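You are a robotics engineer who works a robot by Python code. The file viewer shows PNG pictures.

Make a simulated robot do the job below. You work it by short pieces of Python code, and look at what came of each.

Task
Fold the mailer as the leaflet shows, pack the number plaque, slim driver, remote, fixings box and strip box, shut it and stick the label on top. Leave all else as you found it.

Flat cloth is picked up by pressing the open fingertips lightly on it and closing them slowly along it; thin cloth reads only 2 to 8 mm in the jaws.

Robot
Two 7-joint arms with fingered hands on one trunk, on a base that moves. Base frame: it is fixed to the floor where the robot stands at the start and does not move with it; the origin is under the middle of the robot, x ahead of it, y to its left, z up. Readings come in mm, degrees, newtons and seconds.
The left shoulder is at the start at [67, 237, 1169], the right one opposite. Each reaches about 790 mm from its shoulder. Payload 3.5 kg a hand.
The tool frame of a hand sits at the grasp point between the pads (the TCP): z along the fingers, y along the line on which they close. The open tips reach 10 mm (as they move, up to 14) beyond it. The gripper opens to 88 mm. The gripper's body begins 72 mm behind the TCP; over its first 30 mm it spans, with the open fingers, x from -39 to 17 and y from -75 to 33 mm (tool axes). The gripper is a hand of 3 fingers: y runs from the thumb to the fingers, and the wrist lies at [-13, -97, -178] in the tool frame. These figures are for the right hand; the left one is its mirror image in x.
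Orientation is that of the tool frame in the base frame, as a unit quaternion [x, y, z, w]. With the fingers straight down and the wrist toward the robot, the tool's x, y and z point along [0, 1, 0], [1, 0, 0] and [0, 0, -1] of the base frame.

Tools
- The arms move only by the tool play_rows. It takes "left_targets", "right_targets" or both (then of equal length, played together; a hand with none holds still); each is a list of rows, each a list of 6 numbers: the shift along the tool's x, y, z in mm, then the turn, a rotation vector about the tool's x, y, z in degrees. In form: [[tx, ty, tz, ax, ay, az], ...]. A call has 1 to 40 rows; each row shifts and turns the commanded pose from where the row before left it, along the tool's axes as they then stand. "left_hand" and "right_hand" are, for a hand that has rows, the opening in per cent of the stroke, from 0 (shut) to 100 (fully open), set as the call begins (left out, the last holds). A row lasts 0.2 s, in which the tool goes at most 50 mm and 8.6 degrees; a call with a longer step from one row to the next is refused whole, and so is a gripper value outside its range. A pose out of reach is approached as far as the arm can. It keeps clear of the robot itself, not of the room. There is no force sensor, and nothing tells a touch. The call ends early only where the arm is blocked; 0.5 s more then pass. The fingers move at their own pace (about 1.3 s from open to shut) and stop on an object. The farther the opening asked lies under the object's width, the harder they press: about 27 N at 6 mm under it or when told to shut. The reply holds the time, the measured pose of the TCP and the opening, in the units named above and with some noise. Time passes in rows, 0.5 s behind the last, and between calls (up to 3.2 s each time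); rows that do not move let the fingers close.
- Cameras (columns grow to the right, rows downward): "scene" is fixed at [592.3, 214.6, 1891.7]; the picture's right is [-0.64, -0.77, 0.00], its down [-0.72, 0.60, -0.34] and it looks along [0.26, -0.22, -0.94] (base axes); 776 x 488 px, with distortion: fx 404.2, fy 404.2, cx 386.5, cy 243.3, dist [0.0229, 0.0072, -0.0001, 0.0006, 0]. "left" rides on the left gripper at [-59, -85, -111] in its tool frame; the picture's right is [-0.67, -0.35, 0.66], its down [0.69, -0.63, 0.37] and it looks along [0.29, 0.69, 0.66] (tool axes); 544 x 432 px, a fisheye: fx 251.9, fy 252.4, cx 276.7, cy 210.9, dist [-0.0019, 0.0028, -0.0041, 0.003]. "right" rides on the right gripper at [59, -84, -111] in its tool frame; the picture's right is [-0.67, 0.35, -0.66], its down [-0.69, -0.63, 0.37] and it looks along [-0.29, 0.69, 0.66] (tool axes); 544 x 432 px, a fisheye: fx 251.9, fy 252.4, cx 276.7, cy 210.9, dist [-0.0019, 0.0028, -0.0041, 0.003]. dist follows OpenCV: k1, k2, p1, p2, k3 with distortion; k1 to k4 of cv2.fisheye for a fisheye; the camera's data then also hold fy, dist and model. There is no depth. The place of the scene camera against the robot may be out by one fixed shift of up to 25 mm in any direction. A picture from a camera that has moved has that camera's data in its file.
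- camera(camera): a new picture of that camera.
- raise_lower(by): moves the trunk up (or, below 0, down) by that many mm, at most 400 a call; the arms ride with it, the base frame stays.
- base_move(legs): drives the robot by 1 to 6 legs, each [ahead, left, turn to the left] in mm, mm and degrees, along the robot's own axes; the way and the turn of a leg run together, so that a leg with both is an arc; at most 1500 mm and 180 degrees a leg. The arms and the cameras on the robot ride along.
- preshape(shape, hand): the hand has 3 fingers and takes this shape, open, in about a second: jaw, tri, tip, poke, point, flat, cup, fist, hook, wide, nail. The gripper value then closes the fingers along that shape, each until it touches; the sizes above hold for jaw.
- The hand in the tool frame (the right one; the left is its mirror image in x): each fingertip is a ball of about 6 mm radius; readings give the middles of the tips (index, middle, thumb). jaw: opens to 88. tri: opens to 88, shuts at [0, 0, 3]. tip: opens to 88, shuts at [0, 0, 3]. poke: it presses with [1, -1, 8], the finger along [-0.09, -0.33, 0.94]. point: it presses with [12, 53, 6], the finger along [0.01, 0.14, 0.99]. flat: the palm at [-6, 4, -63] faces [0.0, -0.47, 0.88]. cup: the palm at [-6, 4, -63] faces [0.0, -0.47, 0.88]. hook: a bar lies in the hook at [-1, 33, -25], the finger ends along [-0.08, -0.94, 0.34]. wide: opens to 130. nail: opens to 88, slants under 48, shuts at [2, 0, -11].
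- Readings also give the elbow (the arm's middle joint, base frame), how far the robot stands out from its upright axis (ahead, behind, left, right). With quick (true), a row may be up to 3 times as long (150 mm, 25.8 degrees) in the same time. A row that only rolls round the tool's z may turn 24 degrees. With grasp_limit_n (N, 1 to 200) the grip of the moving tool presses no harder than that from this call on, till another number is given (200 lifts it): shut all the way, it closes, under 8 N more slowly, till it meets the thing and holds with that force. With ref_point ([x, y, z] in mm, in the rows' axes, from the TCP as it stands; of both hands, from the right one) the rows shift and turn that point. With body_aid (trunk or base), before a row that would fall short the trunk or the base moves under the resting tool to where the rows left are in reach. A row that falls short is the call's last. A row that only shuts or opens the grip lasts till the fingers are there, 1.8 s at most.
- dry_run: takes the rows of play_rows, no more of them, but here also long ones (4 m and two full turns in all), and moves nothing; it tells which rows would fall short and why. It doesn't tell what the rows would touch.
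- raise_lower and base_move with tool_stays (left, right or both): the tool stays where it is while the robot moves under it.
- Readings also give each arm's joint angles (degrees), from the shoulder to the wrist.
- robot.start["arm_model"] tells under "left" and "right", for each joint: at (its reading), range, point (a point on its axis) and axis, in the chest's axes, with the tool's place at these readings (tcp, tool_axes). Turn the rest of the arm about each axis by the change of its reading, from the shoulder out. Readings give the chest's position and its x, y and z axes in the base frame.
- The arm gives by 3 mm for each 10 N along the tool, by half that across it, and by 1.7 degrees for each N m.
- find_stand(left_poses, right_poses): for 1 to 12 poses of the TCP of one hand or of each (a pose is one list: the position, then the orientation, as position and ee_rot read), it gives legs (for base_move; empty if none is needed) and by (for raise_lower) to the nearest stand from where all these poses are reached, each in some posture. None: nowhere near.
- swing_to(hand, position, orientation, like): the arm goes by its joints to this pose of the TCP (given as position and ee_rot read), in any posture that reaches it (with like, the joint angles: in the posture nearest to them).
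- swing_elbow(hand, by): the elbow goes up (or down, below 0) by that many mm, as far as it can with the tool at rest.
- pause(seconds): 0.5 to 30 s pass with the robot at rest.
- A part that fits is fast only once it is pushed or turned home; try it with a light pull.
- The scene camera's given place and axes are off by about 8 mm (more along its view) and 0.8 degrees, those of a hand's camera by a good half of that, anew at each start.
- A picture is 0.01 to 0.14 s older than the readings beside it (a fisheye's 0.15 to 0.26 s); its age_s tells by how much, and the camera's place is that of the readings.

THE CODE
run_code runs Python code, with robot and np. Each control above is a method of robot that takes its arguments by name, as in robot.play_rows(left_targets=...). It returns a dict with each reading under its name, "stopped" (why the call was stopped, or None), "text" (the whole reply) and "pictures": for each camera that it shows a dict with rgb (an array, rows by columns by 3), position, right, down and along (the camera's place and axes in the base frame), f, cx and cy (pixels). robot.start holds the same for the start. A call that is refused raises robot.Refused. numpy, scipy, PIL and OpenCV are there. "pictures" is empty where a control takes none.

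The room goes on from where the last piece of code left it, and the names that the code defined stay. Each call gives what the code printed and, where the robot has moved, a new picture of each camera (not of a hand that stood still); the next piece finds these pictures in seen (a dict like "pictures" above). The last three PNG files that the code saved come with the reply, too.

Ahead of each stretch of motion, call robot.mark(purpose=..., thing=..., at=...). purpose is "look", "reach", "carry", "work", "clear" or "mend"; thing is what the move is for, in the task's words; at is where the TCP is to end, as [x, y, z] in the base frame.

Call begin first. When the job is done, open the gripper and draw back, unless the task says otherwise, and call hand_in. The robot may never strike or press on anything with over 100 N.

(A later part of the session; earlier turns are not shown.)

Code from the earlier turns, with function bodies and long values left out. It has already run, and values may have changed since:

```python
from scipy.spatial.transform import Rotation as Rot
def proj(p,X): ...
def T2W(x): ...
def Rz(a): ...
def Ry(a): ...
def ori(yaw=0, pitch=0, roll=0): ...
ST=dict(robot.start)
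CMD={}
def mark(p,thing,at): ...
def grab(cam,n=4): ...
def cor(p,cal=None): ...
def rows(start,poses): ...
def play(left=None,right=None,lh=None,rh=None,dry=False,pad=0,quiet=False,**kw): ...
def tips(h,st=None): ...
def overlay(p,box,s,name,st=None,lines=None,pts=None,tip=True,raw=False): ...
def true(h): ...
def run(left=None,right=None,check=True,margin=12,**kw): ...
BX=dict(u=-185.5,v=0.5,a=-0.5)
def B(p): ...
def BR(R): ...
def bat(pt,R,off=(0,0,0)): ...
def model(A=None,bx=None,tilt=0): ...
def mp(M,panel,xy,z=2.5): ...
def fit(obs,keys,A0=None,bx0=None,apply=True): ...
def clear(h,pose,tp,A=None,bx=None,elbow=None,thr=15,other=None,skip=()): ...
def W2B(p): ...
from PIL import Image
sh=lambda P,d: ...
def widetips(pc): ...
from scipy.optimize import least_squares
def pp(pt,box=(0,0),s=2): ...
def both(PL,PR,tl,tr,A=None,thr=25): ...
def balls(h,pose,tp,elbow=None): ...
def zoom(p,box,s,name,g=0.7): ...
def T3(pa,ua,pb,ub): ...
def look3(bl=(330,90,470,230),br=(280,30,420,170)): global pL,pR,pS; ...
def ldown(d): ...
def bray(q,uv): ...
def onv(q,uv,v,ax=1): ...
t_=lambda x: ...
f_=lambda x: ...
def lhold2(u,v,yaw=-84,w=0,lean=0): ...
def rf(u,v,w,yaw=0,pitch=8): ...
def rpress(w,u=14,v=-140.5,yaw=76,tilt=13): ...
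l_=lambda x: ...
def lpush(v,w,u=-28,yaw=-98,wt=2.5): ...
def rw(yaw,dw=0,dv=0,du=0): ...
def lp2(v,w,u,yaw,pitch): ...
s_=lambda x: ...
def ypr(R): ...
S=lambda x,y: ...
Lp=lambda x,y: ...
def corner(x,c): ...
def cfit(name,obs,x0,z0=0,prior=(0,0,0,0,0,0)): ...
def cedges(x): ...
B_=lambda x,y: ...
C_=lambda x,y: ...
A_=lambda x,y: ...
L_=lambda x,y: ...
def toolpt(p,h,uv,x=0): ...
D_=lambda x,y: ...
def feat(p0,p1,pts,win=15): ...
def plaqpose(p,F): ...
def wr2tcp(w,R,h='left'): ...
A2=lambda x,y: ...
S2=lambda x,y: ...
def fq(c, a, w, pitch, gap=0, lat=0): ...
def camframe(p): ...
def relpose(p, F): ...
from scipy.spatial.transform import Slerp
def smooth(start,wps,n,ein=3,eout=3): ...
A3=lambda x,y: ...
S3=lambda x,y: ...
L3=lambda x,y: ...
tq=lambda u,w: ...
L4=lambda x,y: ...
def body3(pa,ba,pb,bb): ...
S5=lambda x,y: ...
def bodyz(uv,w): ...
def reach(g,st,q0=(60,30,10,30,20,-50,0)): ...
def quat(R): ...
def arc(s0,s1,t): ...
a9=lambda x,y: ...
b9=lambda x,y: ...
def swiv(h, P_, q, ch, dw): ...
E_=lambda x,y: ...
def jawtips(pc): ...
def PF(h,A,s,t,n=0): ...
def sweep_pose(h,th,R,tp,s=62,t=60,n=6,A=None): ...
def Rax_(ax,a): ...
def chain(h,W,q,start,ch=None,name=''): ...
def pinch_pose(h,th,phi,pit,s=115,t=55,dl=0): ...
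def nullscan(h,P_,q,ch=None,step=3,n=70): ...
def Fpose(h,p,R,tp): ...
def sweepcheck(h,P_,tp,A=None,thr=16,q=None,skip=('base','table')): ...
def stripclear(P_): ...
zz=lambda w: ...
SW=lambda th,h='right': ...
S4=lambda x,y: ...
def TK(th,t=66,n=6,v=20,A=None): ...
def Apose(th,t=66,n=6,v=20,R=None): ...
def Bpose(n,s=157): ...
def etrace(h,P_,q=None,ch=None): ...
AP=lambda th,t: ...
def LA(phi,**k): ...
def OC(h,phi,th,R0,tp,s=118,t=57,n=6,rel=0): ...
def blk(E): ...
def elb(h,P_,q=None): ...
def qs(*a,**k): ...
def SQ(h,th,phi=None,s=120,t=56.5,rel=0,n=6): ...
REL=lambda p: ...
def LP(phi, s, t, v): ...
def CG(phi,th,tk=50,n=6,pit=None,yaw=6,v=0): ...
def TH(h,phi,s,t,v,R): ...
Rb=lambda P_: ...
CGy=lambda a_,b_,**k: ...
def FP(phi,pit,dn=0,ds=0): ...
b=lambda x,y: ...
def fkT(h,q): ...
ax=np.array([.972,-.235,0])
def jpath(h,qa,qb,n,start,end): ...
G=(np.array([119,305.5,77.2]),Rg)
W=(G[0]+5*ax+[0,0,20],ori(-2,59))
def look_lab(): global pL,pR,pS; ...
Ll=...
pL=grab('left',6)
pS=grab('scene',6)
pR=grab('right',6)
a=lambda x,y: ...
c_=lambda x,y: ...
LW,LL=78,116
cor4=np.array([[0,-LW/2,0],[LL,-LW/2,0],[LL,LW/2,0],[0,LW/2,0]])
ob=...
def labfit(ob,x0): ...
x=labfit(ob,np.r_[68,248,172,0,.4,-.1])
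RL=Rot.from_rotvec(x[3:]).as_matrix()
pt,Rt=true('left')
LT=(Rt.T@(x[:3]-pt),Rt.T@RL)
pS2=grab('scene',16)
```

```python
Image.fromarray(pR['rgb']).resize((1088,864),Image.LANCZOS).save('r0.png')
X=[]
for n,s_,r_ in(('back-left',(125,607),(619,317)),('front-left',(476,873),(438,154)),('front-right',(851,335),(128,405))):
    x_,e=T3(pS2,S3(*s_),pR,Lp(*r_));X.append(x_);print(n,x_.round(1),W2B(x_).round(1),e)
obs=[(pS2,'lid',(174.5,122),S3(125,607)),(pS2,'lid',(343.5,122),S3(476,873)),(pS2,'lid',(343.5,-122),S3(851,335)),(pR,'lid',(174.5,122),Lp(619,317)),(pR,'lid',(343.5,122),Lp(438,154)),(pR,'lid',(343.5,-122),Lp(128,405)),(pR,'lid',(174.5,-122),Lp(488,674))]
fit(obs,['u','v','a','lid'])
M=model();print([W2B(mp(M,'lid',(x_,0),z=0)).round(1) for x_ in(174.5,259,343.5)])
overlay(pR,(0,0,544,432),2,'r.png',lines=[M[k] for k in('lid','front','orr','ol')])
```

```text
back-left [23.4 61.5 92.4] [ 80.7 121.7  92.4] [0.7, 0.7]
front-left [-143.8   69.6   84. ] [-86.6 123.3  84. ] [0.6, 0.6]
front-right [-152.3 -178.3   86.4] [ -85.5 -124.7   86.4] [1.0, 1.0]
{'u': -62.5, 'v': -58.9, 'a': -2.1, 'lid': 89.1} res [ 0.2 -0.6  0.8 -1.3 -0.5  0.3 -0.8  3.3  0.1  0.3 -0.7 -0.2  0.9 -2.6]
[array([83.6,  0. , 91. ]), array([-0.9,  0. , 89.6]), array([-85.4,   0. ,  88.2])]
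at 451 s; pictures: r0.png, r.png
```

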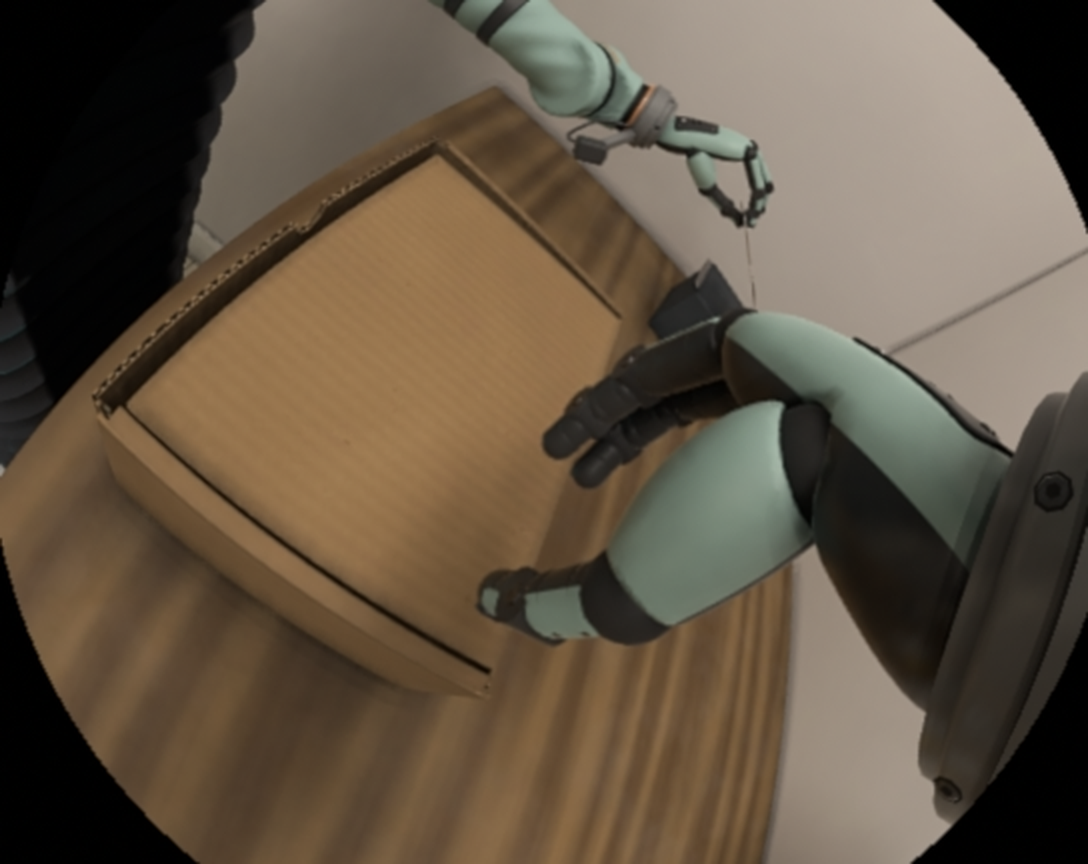

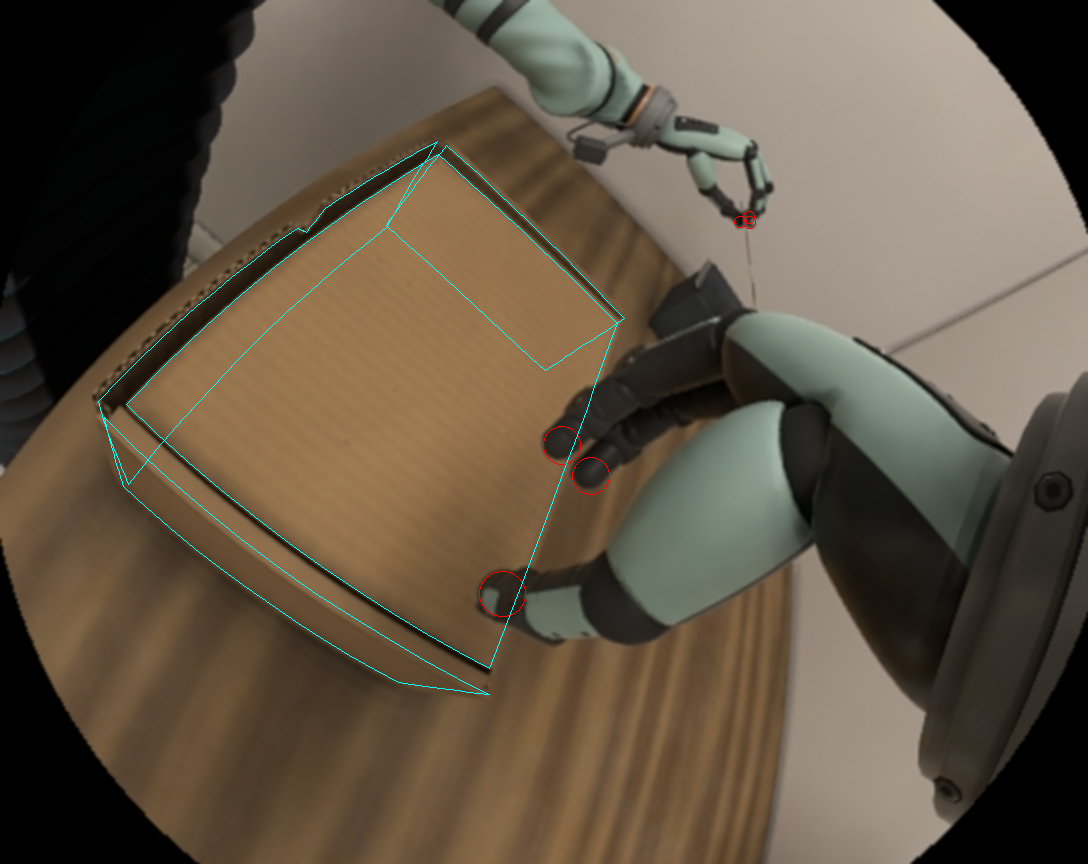

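```python
FAR=np.array([57,-17,90.4])
def labhand(tau,dz=0):
    RLd=BR(Ry(tau));Rh=RLd@LT[1].T;near=B(FAR+[0,0,dz])-RLd@[LL,0,0];return (near-Rh@LT[0],Rh)
H1=labhand(30,16);H2=labhand(30,0);print(ypr(H2[1]),W2B(H2[0]).round(1))
def arcp(tau,R):
    return (B(FAR+[-101.6*np.cos(np.radians(tau)),-3.9,101.6*np.sin(np.radians(tau))])+R@[0,-1.5,-0.5],R)
Rend=BR(ori(11.6,60,0));sl=Slerp([0,1],Rot.from_matrix([H2[1],Rend]))
AR=[arcp(t,sl((30-t)/23.2).as_matrix()) for t in(26,21,16,12,9,6.8)];print([W2B(p_[0]).round(1).tolist() for p_ in [arcp(30,H2[1])]+AR])
Lc=smooth(CMD['left'],[((10,140,178),ori(5,69,2)),(H1[0]+[12,70,20],H1[1]),H1],13,ein=1,eout=3)
tsh=([5,5.3,1.5],[-9,5.8,2.3],[0,-3.2,1])
for p_ in [H2]+AR: print(clear('left',p_,tsh,thr=15,skip=('tuck',),other=balls('right',CMD['right'],widetips(32))))
E,Q=elb('left',Lc+[H2]+AR);print(E[-1].round(),Q[-1].round(),Q[:,1].round(),Q[:,5].round())
def labc(P_): return P_[0]+(LT[0]+cor4@LT[1].T)@P_[1].T
for p_ in Lc: print(W2B(p_[0]).round(),labc(p_)[:,2].min().round(),end=' | ')
HR=bat([33,-17,101],ori(88));both(Lc+AR,[CMD['right']]*len(Lc)+[HR]*6,tsh,widetips(32))
```

```text
[-6.4 66.1 14.1] [-31.1 -21.  141. ]
[[-32.0, -20.9, 140.0], [-35.4, -21.0, 133.8], [-39.0, -21.0, 125.7], [-41.8, -21.1, 117.3], [-43.5, -21.1, 110.4], [-44.5, -21.1, 105.2], [-45.0, -21.1, 101.4]]
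max step 35 mm 1.1 deg
{}
{}
{}
{'thumb/lid': 14}
{'thumb/front': 13, 'thumb/lid': 8}
{'thumb/front': 8, 'thumb/lid': 3}
{'thumb/front': 5, 'thumbbase/front': 15, 'index/lid': 11, 'middle/lid': 11, 'thumb/lid': -1}
[-530.   50.  215.] [-23. -22. -35.  80.  16.  55. -73.] [  3.  -2.  -8. -13. -17. -20. -23. -23. -23. -23. -23. -23. -23. -22. -22. -22. -22. -22. -22. -22.] [20. 19. 18. 19. 20. 22. 25. 27. 30. 35. 40. 44. 46. 49. 51. 52. 53. 54. 54. 55.]
[122. 290. 170.] 122.0 | [104. 262. 174.] 125.0 | [ 85. 234. 177.] 128.0 | [ 67. 205. 178.] 129.0 | [ 49. 176. 178.] 128.0 | [ 29. 148. 178.] 128.0 | [ 10. 119. 178.] 128.0 | [ -7.  89. 177.] 127.0 | [-19.  59. 177.] 127.0 | [-26.  28. 174.] 123.0 | [-29.   4. 166.] 116.0 | [-31. -13. 160.] 109.0 | [-31. -21. 157.] 106.0 | hands (48, 13, 'index', 'thumbbase')
at 451 s; pictures: none, as the robot has not moved
```

```python
nullscan('left',AR[-2],Q[-2])
ok=play(left=Lc+[H2]+AR[:-1],dry=True)
if ok:
    mark('carry','label',AR[-2][0])
    run(left=Lc,check=False)
    look3()
```

```text
dry 19 rows ok
t 456.6 stopped None base [-466.2  -56.7    0.1] chest z 1253.9
left [-94.2 -77.8 155.7]  err [ 0.1  0.9 -1.3] rot [ 0.3  1.  -0.3] w 2.5 jaw elbow [-372.  192.  181.] q [  14.    7.  -73.   92.   59.   98. -122.]
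    tips [[-3.7, 5.0, 2.3], [9.1, 5.6, 1.8], [0.1, -4.4, 0.8]] -> [[-89.7, -81.4, 158.9], [-91.3, -68.8, 161.0], [-95.4, -77.4, 151.4]]
right [ -25.8 -156.5  161. ]  err [-0.2 -3.   1. ] rot [-0.1  0.2  0.2] w 40.9 wide elbow [-208. -471.  378.] q [ 55.  50. -62.  98. 106. -62. -18.]
    tips [[4.8, 26.5, 3.1], [-9.7, 26.2, 3.2], [0.7, -27.1, 2.9]] -> [[-27.4, -129.6, 157.8], [-13.0, -131.6, 157.7], [-29.9, -183.3, 158.1]]
left [[-26.4, -23.4, 158.9], [-28.4, -10.9, 161.0], [-32.2, -19.6, 151.4]]
right [[37.7, -69.3, 157.8], [52.1, -70.9, 157.7], [37.1, -123.1, 158.1]]
at 457 s; pictures: scene, left, s.png, l.png, r.png
```

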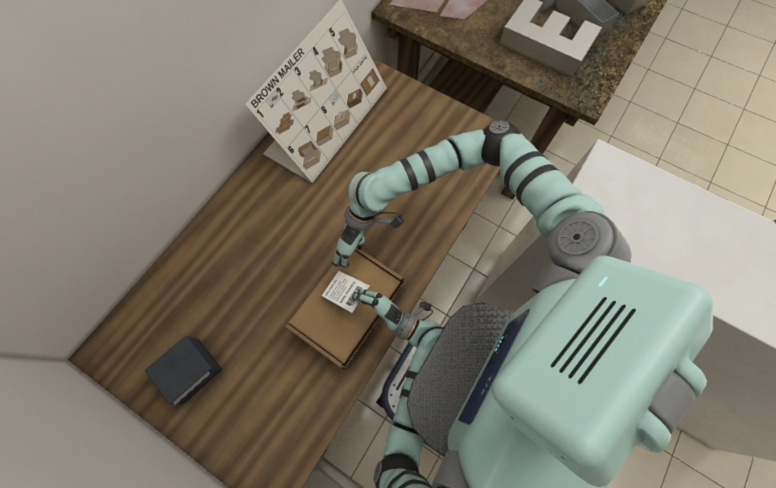

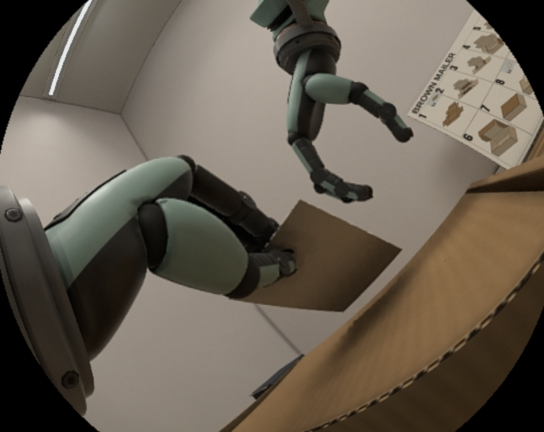

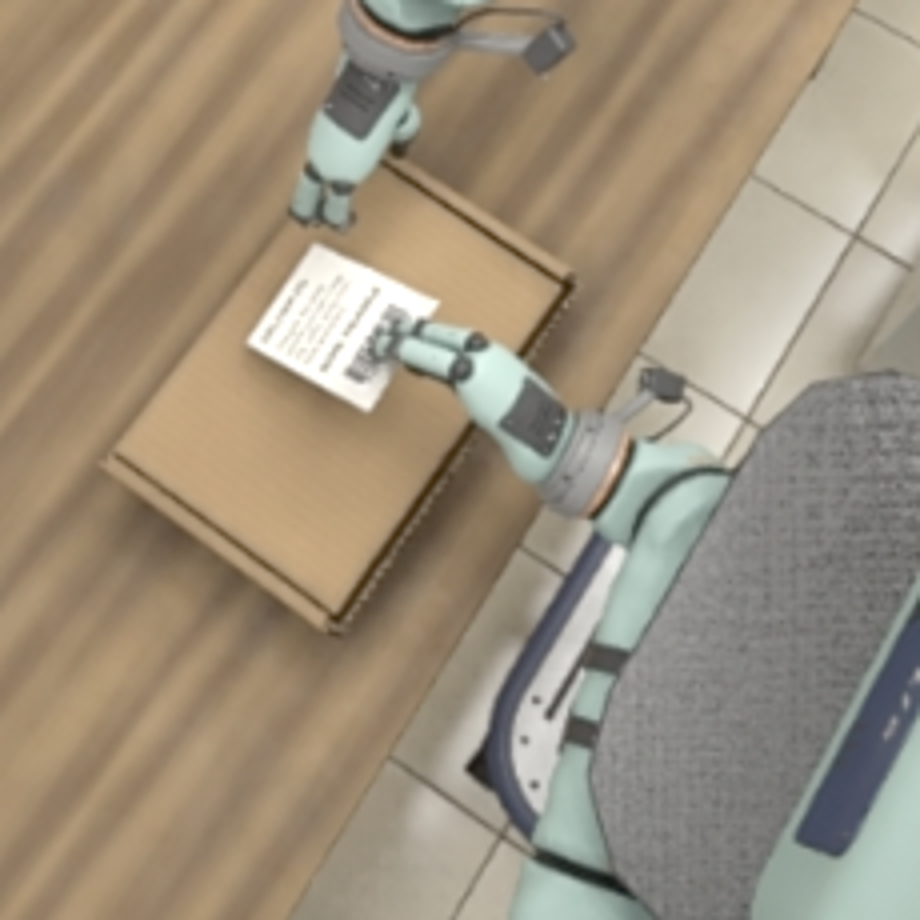

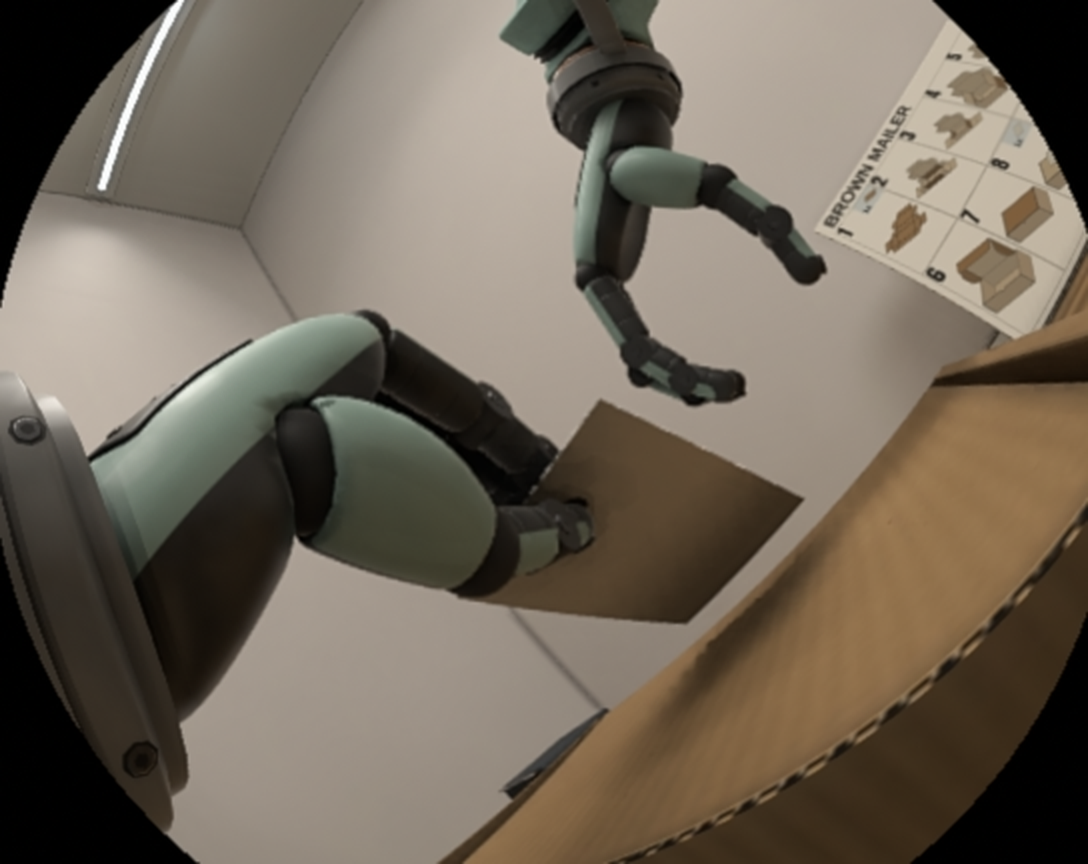

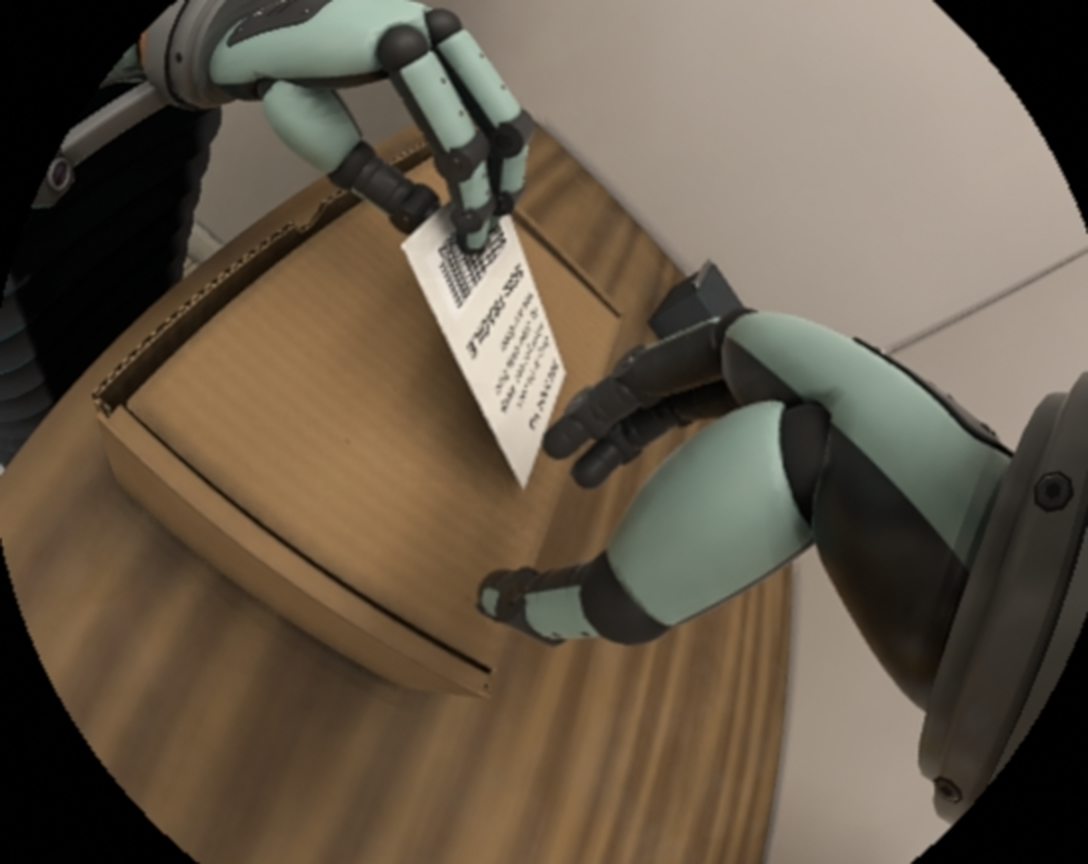

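```python
ob=[(pL,0,Lp(601,400)),(pL,1,Lp(804,498)),(pL,2,Lp(686,623)),(pS,0,S4(440,302)),(pS,1,S4(313,242)),(pS,2,S4(246,344)),(pS,3,S4(368,412)),(pR,0,Lp(401,246)),(pR,1,Lp(524,490)),(pR,2,Lp(566,372))]
x=labfit(ob,np.r_[B([-43,-17,164]),0,.5,0]);RL=Rot.from_rotvec(x[3:]).as_matrix();print(np.array([W2B(p_) for p_ in x[:3]+cor4@RL.T]).round(1),Rot.from_matrix(Rz(-BX['a'])@RL).as_euler('ZYX',degrees=True).round(1))
E_=AR[-2]
OUT=[sh(E_,Rz(BX['a'])@np.array(d)) for d in([-8,0,1],[-18,0,2],[-28,2,5],[-36,15,14],[-36,45,30])]
r=robot.dry_run(left_targets=rows(CMD['left'],[H2]+AR[:-1]+OUT));print(r['text'])
E,Q=elb('left',[H2]+AR[:-1]+OUT);print(E.round()[[5,-1]],Q.round()[[5,-1]],[(p_[0]+p_[1]@[13,-97,-178]).round() for p_ in(CMD['left'],E_,OUT[2],OUT[3])])
```

```text
res [-1.3 -0.8  0.6  0.5 -1.2  1.5 -0.1  0.7 -0.1  0.3 -0.9  0.2 -0.3  1.  -1.1  0.6  0.7  1.6  0.8  1.4]
[[-40.2 -55.  160.5]
 [ 60.5 -51.8 103.1]
 [ 57.4  26.1 102. ]
 [-43.4  22.9 159.3]] [ 1.8 29.6 -1. ]
every row is in reach
left fingertips at the last pose, as now bent (base frame): [[754.0, 174.0, 917.0], [748.0, 185.0, 918.0], [748.0, 175.0, 910.0]]
[[-385.  170.  178.]
 [-417.  223.  176.]] [[  12.    3.  -73.   82.   59.  103. -114.]
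 [   6.   13.  -74.  100.   57.  103. -120.]] [array([-297.,  -87.,  139.]), array([-310.,  -98.,  108.]), array([-338.,  -95.,  113.]), array([-345.,  -82.,  122.])]
at 457 s; pictures: scene
```

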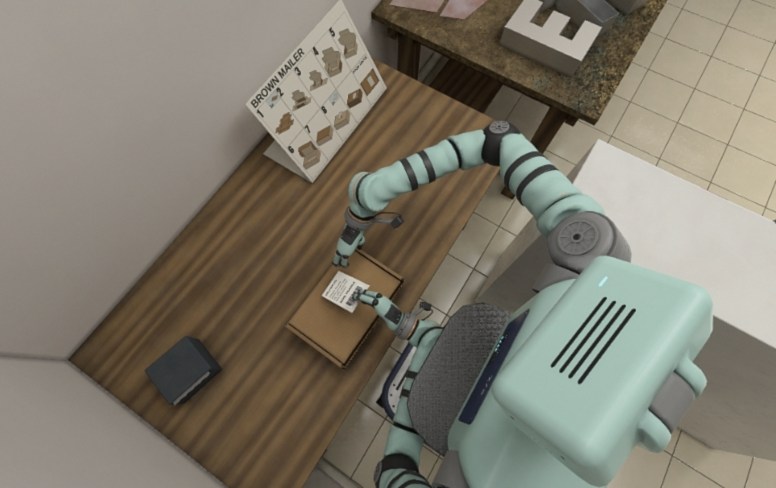

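```python
def adj(P_,k=1): return (P_[0]+Rz(BX['a'])@np.array([-1.5,-.8,1.0])*k,Rz(-1.8*k)@P_[1])
Ld=[adj(labhand(30,11),.4),adj(labhand(30,5),.8),adj(H2)]+[adj(p_) for p_ in AR[:-1]]
Rd=smooth(CMD['right'],[bat([38,-55,150],ori(87)),bat([35,-20,128],ori(88)),bat([34,-17,114],ori(88))],9,ein=2,eout=2)
both(Ld,Rd,tsh,widetips(32))
mark('carry','label',Ld[-1][0])
run(left=Ld,right=Rd)
look3()
```

```text
max step 15 mm 0.7 deg
hands (52, 2, 'index', 'index')
left clear {'block': 584, 'wall': 174, 'table': 169, 'lim': 27} e 0.001 end q [  13.    4.  -74.   83.   60.  102. -113.] elbow [-384.  177.  178.] wrist [-312.  -93.  109.]
right clear {'block': 229, 'wall': 547, 'table': 271, 'lim': 47} e 0.001 end q [ 55.  35. -66.  87.  99. -59. -19.] elbow [-186. -406.  341.] wrist [ -23. -175.  292.]
dry 9 rows ok
t 459.4 stopped None base [-466.2  -56.7    0.1] chest z 1254.2
left [-109.1  -77.3  105.4]  err [ 0.2  1.9 -0.9] rot [ 0.5  0.5 -0.3] w 2.6 jaw elbow [-384.  181.  180.] q [  12.    5.  -74.   85.   61.  102. -114.]
    tips [[-4.0, 3.9, 1.9], [9.1, 5.6, 1.8], [-0.2, -3.3, 1.2]] -> [[-105.1, -80.8, 107.7], [-105.9, -67.8, 109.5], [-109.7, -77.5, 101.9]]
right [-30.7 -79.  113.6]  err [-1.6 -1.9 -0.4] rot [-0.3  0.1  0.2] w 40.9 wide elbow [-183. -408.  345.] q [ 55.  36. -66.  89.  98. -59. -17.]
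    tips [[4.8, 26.5, 3.1], [-9.7, 26.2, 3.2], [0.7, -27.1, 2.9]] -> [[-33.7, -52.3, 110.3], [-19.2, -53.6, 110.2], [-33.3, -106.1, 110.8]]
left [[-41.7, -23.4, 107.7], [-43.1, -10.4, 109.5], [-46.5, -20.2, 101.9]]
right [[28.5, 7.7, 110.3], [43.0, 6.9, 110.2], [30.9, -46.0, 110.8]]
at 459 s; pictures: scene, right, left, s.png, l.png, r.png
```

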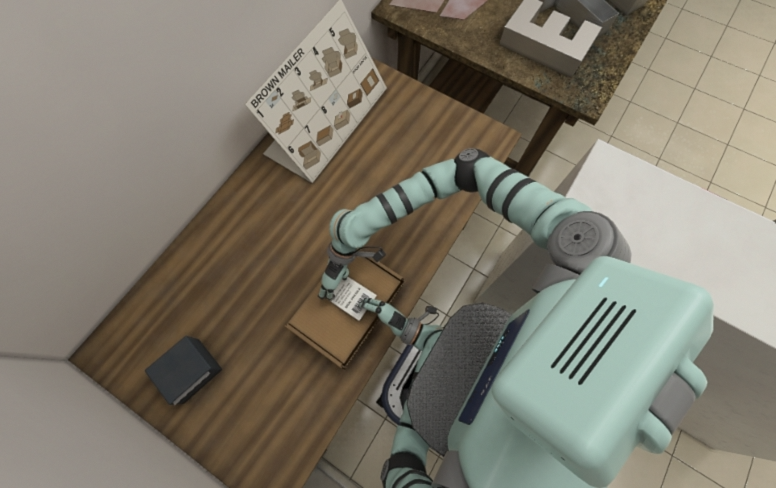

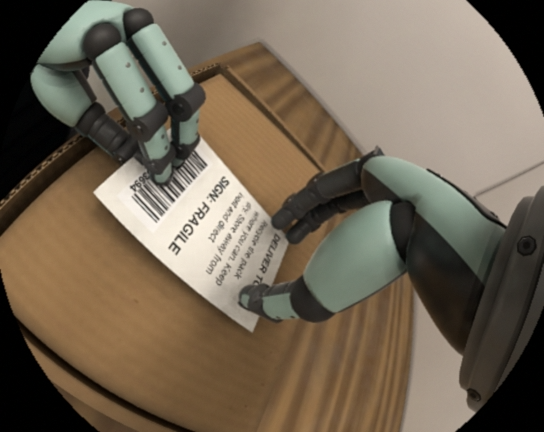

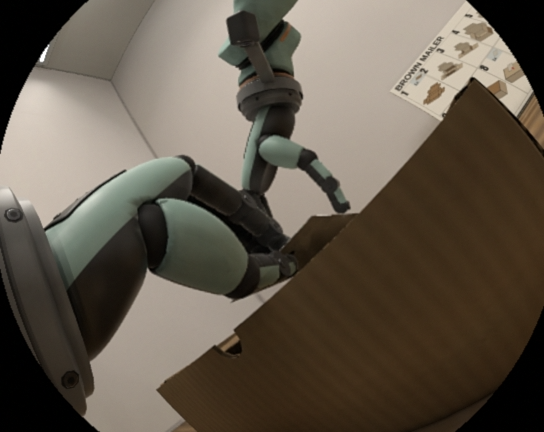

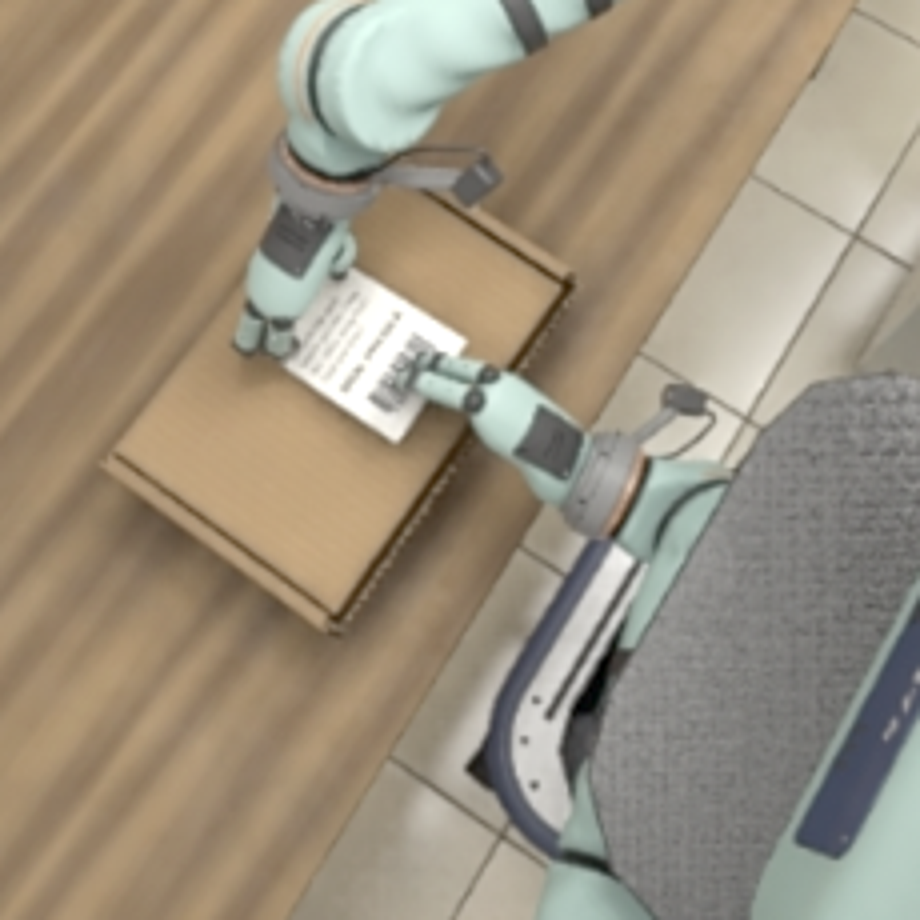

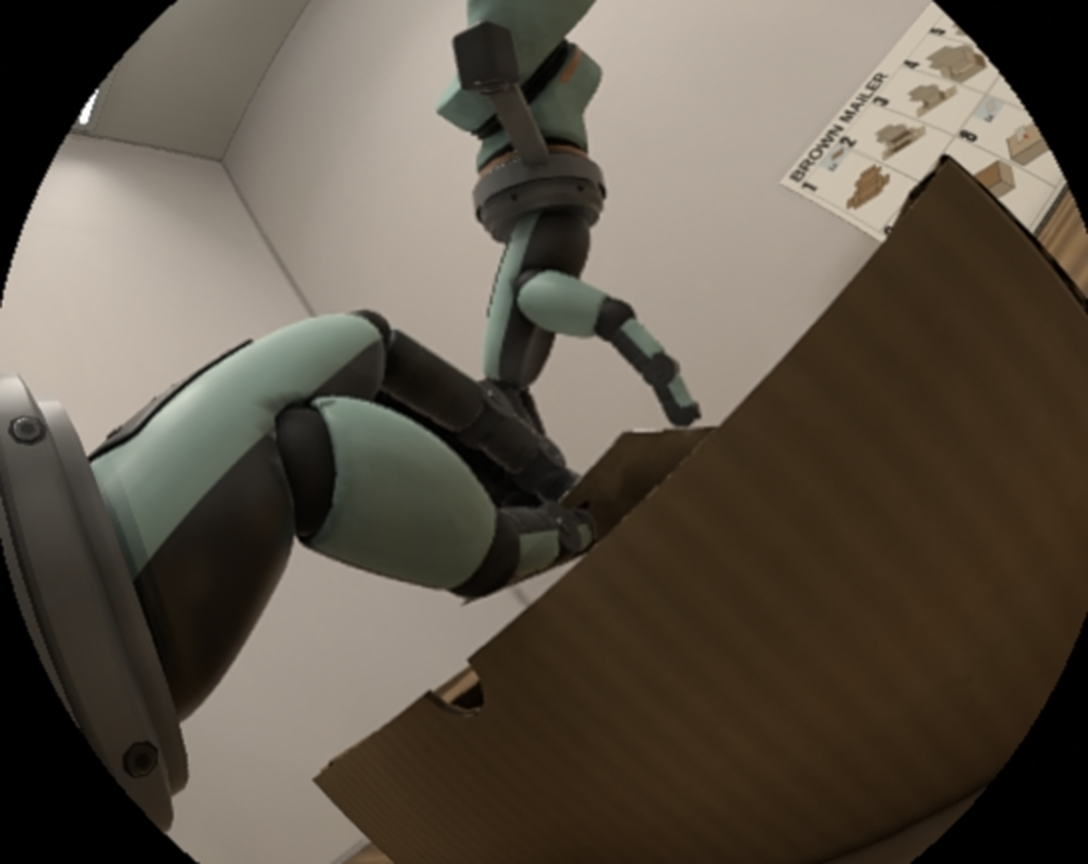

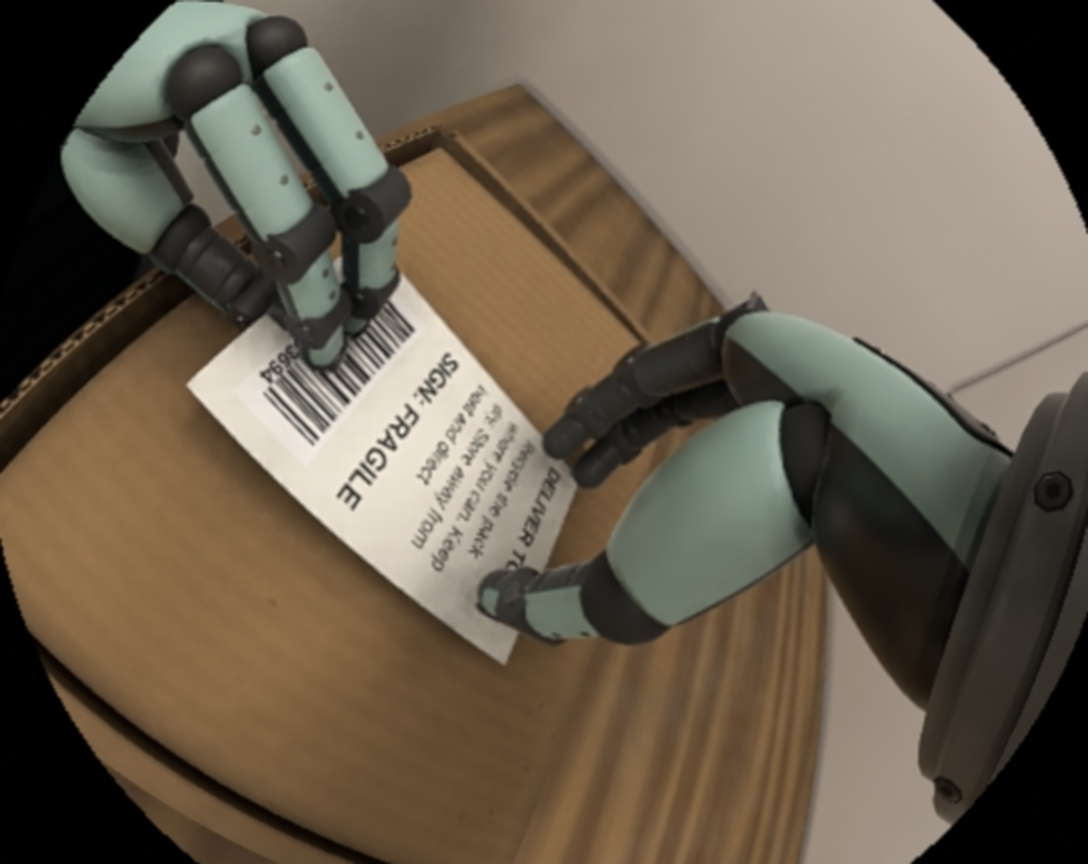

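```python
ob=[(pL,0,Lp(624,433)),(pL,3,Lp(461,604)),(pS,0,S4(467,342)),(pS,3,S4(396,444)),(pR,0,Lp(187,385)),(pR,1,Lp(505,665))]
x=labfit(ob,np.r_[B([-58,-17,108]),0,.15,0]);RL=Rot.from_rotvec(x[3:]).as_matrix();print(np.array([W2B(p_) for p_ in x[:3]+cor4@RL.T]).round(1),Rot.from_matrix(Rz(-BX['a'])@RL).as_euler('ZYX',degrees=True).round(1))
pt,Rt=true('right');tp_=pt+np.array(ST['right_fingertips'])@Rt.T
print('tips over label',[(RL.T@(t-x[:3])).round(1).tolist() for t in tp_]);print('left tips',[(RL.T@(t-x[:3])).round(1).tolist() for t in tips('left')])
X=x[:3]+cor4@RL.T;overlay(pR,(0,0,544,432),2,'r.png',lines=[np.r_[X,X[:1]],model()['lid']])
```

```text
res [-1.1 -0.1 -4.   2.4  0.1  0.2 -0.3  0.7  0.8  2.7 -0.3  2.6]
[[-58.8 -54.5 104.7]
 [ 55.7 -53.8  86.6]
 [ 55.2  24.2  86.6]
 [-59.4  23.4 104.7]] [0.4 9.  0. ]
tips over label [[84.9, 24.0, 18.8], [99.3, 23.2, 20.9], [86.8, -29.7, 19.6]]
left tips [[16.6, -8.0, 5.7], [15.1, 5.0, 7.3], [12.9, -4.8, -0.8]]
at 459 s; pictures: r.png
```

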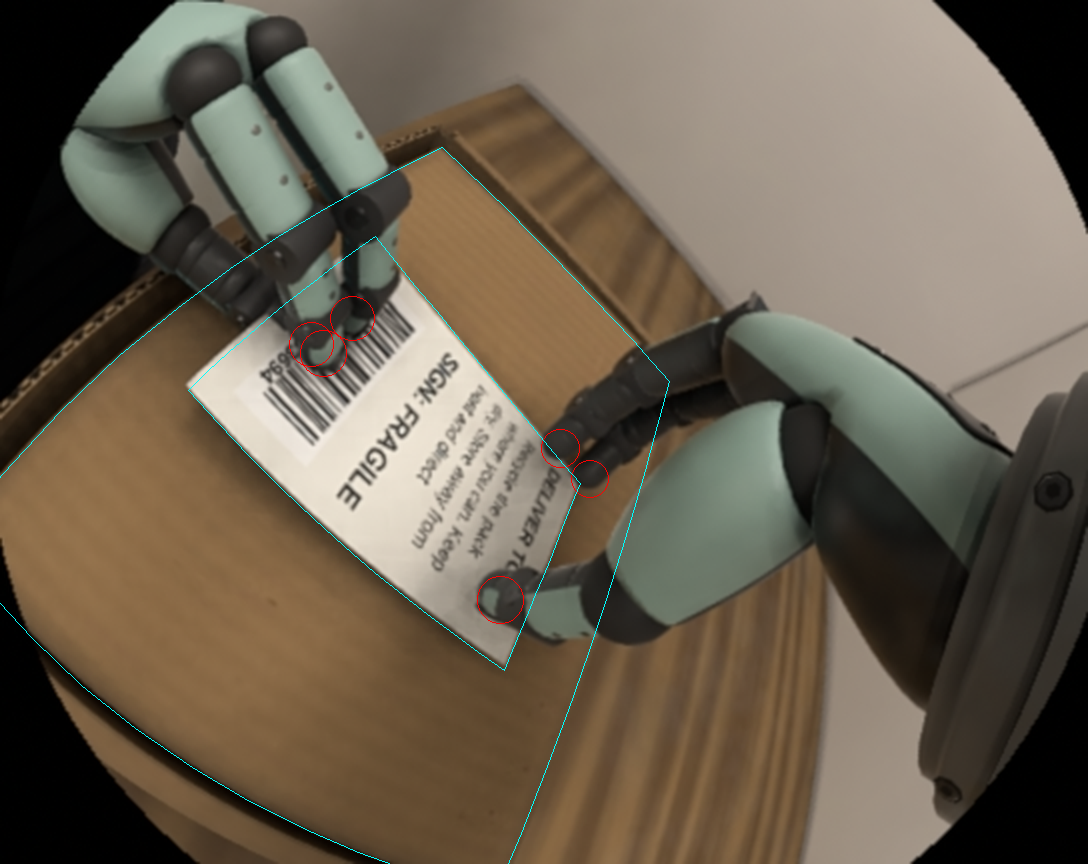

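```python
cL=CMD['left'];cR=CMD['right'];D=lambda P_,d:sh(P_,Rz(BX['a'])@np.array(d,float))
Lo=[D(cL,d) for d in([0,0,1.5],[0,0,3],[0,0,3],[0,0,3],[-4,0,3.5],[-11,0,4.5],[-19,0,5.5],[-27,0,7])]
Ro=[D(cR,d) for d in([.5,1.5,-5],[1,3,-9.5],[1,3,-12])]
mark('clear','label',Lo[-1][0])
run(left=Lo,right=Ro,lh=9)
look3()
```

```text
left clear {'block': 585, 'wall': 183, 'table': 176, 'lim': 27} e 0.000 end q [   9.    5.  -76.   87.   57.  104. -116.] elbow [-403.  182.  175.] wrist [-339.  -92.  116.]
right clear {'block': 225, 'wall': 544, 'table': 264, 'lim': 56} e 0.001 end q [ 55.  34. -66.  85.  98. -58. -20.] elbow [-188. -400.  335.] wrist [ -22. -172.  280.]
dry 8 rows ok
t 461.5 stopped None base [-466.2  -56.7    0.1] chest z 1255.9
left [-138.   -76.1  111.9]  err [-1.7  2.1 -1.4] rot [ 0.3  1.  -0.3] w 7.0 jaw elbow [-409.  186.  174.] q [   8.    6.  -76.   89.   57.  102. -117.]
    tips [[-4.3, 8.4, 3.0], [9.0, 8.3, 2.5], [-0.7, -8.6, 1.8]] -> [[-130.6, -79.6, 117.5], [-132.8, -66.4, 117.9], [-140.6, -77.0, 103.5]]
right [-29.5 -74.7 101.8]  err [-1.5 -0.5 -0.2] rot [-0.3  0.1  0.2] w 41.7 wide elbow [-184. -402.  337.] q [ 55.  34. -66.  87.  97. -58. -19.]
    tips [[4.8, 26.4, 3.1], [-9.7, 26.2, 3.2], [0.0, -28.5, 2.5]] -> [[-32.5, -48.1, 98.5], [-18.0, -49.2, 98.4], [-31.4, -103.2, 99.4]]
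left [[-67.3, -23.1, 117.5], [-70.0, -10.1, 117.9], [-77.4, -20.9, 103.5]]
right [[29.6, 12.0, 98.5], [44.1, 11.3, 98.4], [32.6, -43.1, 99.4]]
at 461 s; pictures: scene, right, left, s.png, l.png, r.png
```

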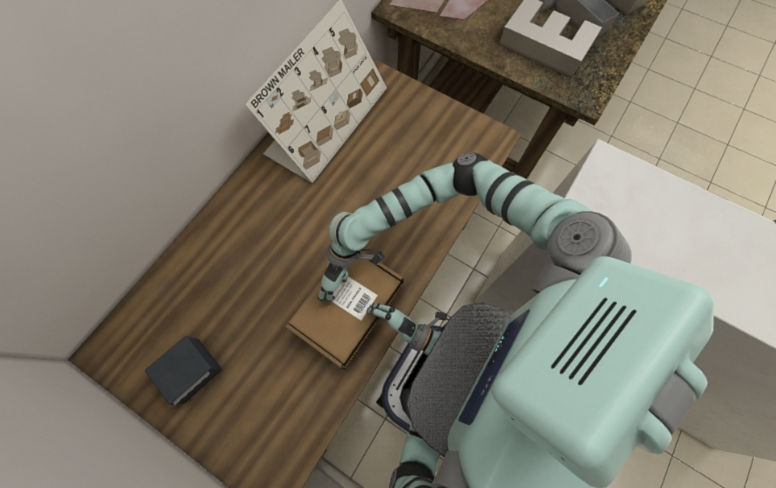

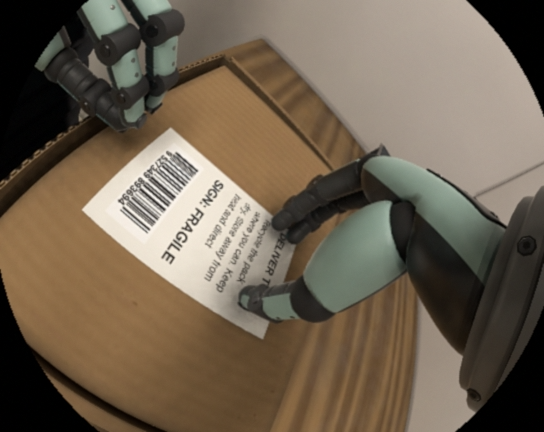

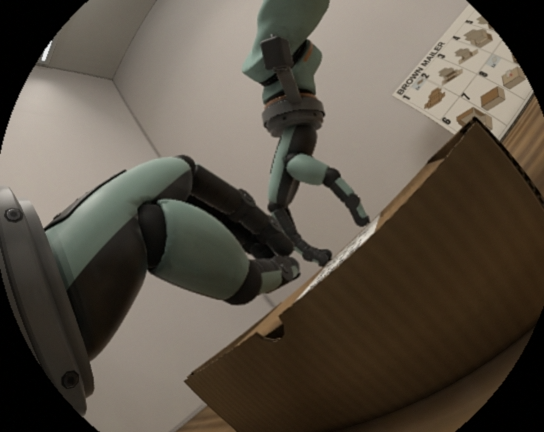

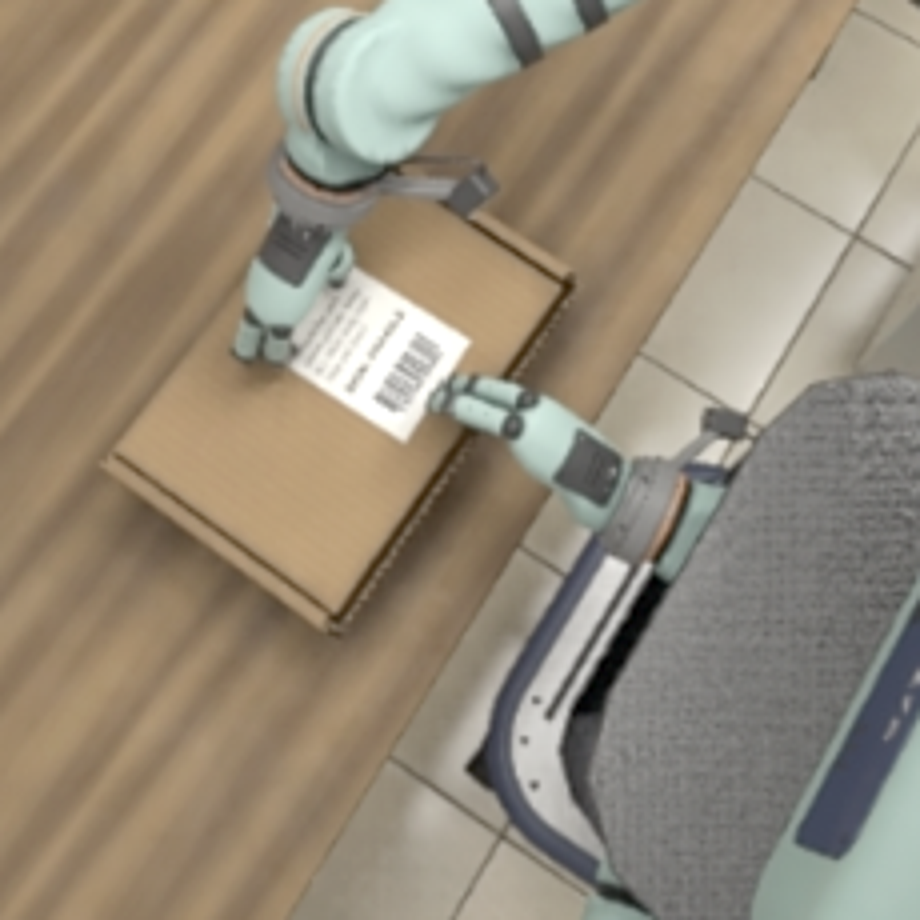

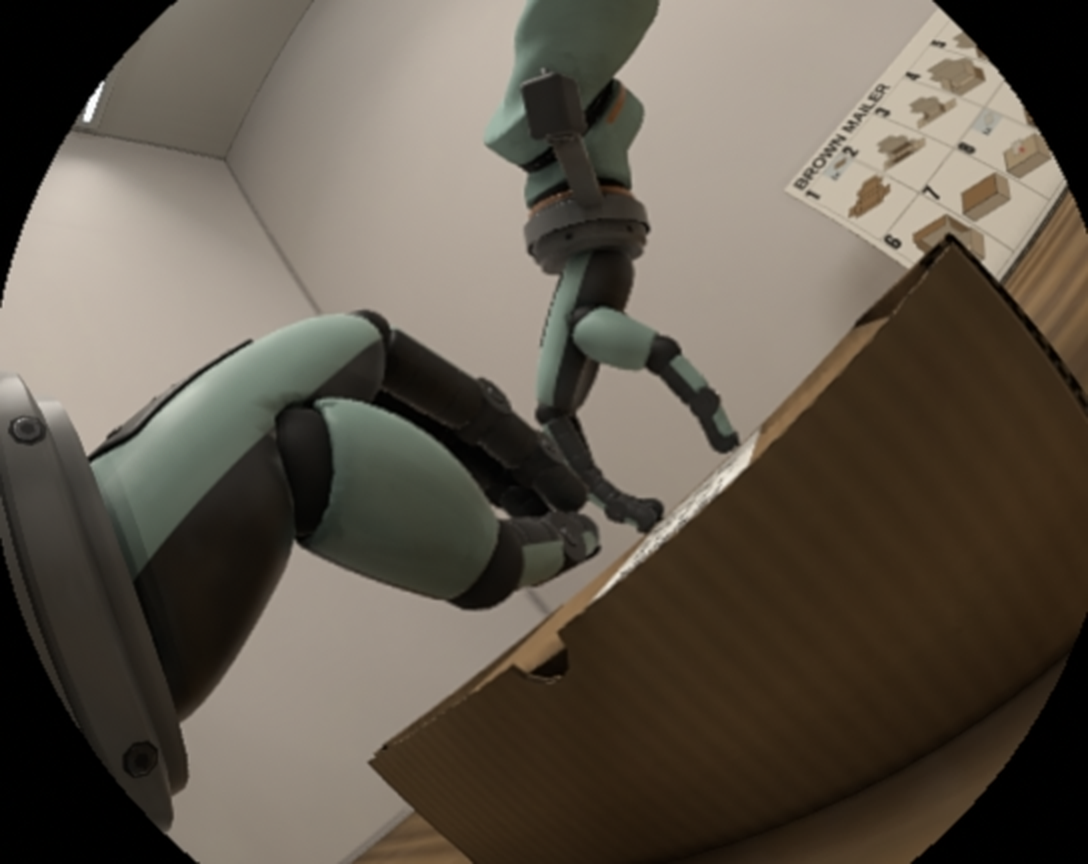

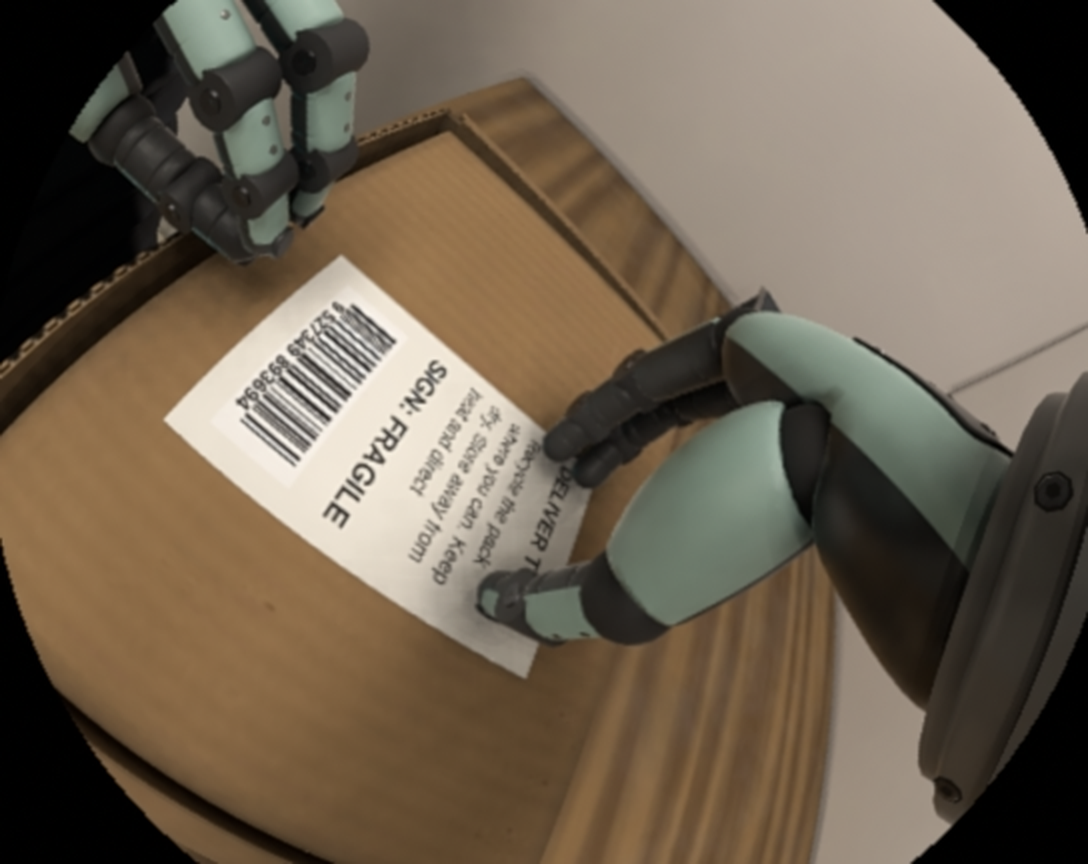

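```python
cL=CMD['left'];cR=CMD['right']
Lo=smooth(cL,[(cL[0]+[-2,25,22],ori(5,60)),((-138,50,170),ori(0,60)),((-135,150,185),ori(-5,60))],10,ein=2,eout=3)
Ro=[D(cR,[0,0,-4]),D(cR,[0,0,-8])]
E,Q=elb('left',Lo);print(E[-1].round(),Q[:,5].round(),Q[:,3].max());sweepcheck('left',Lo,jawtips(30),thr=12,skip=('base','tuck'))
mark('work','label',Ro[-1][0])
run(left=Lo[:4],right=Ro,lh=60)
print('true',W2B(true('right')[0]).round(1),W2B(CMD['right'][0]).round(1))
```

```text
max step 33 mm 1.7 deg
[-394.  433.  312.] [102. 100.  98.  97.  96.  95.  95.  94.  93.  93.] 128.91950502266081
   left 0 [-74. -14. 121.] {'thumb/front': 9, 'thumb/lid': 10}
left clear {'block': 600, 'wall': 75, 'table': 191, 'lim': 30} e 0.001 end q [   8.   26.  -75.  113.   65.   97. -118.] elbow [-403.  290.  196.] wrist [-341.   11.  164.]
right clear {'block': 222, 'wall': 544, 'table': 261, 'lim': 55} e 0.001 end q [ 54.  33. -66.  84.  98. -57. -22.] elbow [-190. -397.  331.] wrist [ -22. -172.  272.]
dry 4 rows ok
t 462.9 stopped None base [-466.2  -56.7    0.1] chest z 1255.0
left [-139.5    8.6  159.3]  err [-1.4  2.8  0.3] rot [ 0.7  0.9 -0.2] w 51.9 jaw elbow [-405.  294.  196.] q [   8.   27.  -75.  115.   66.   97. -119.]
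    tips [[-4.6, 32.2, 2.6], [8.6, 32.4, 3.2], [0.4, -33.1, 3.7]] -> [[-120.6, 4.3, 185.5], [-120.4, 17.5, 185.5], [-153.3, 8.9, 129.0]]
right [-28.8 -72.7 100.5]  err [-0.7  1.5  6.5] rot [ 0.1 -0.1  0.2] w 40.4 wide elbow [-187. -398.  335.] q [ 54.  34. -66.  86.  97. -58. -20.]
    tips [[4.7, 25.8, 3.9], [-10.1, 26.3, 2.6], [0.1, -27.2, 2.0]] -> [[-31.7, -46.7, 96.6], [-16.9, -47.2, 97.9], [-30.7, -99.9, 98.4]]
true [ 34.  -13.1  98.8] [ 35. -14.  94.]
at 463 s; pictures: scene, left
```

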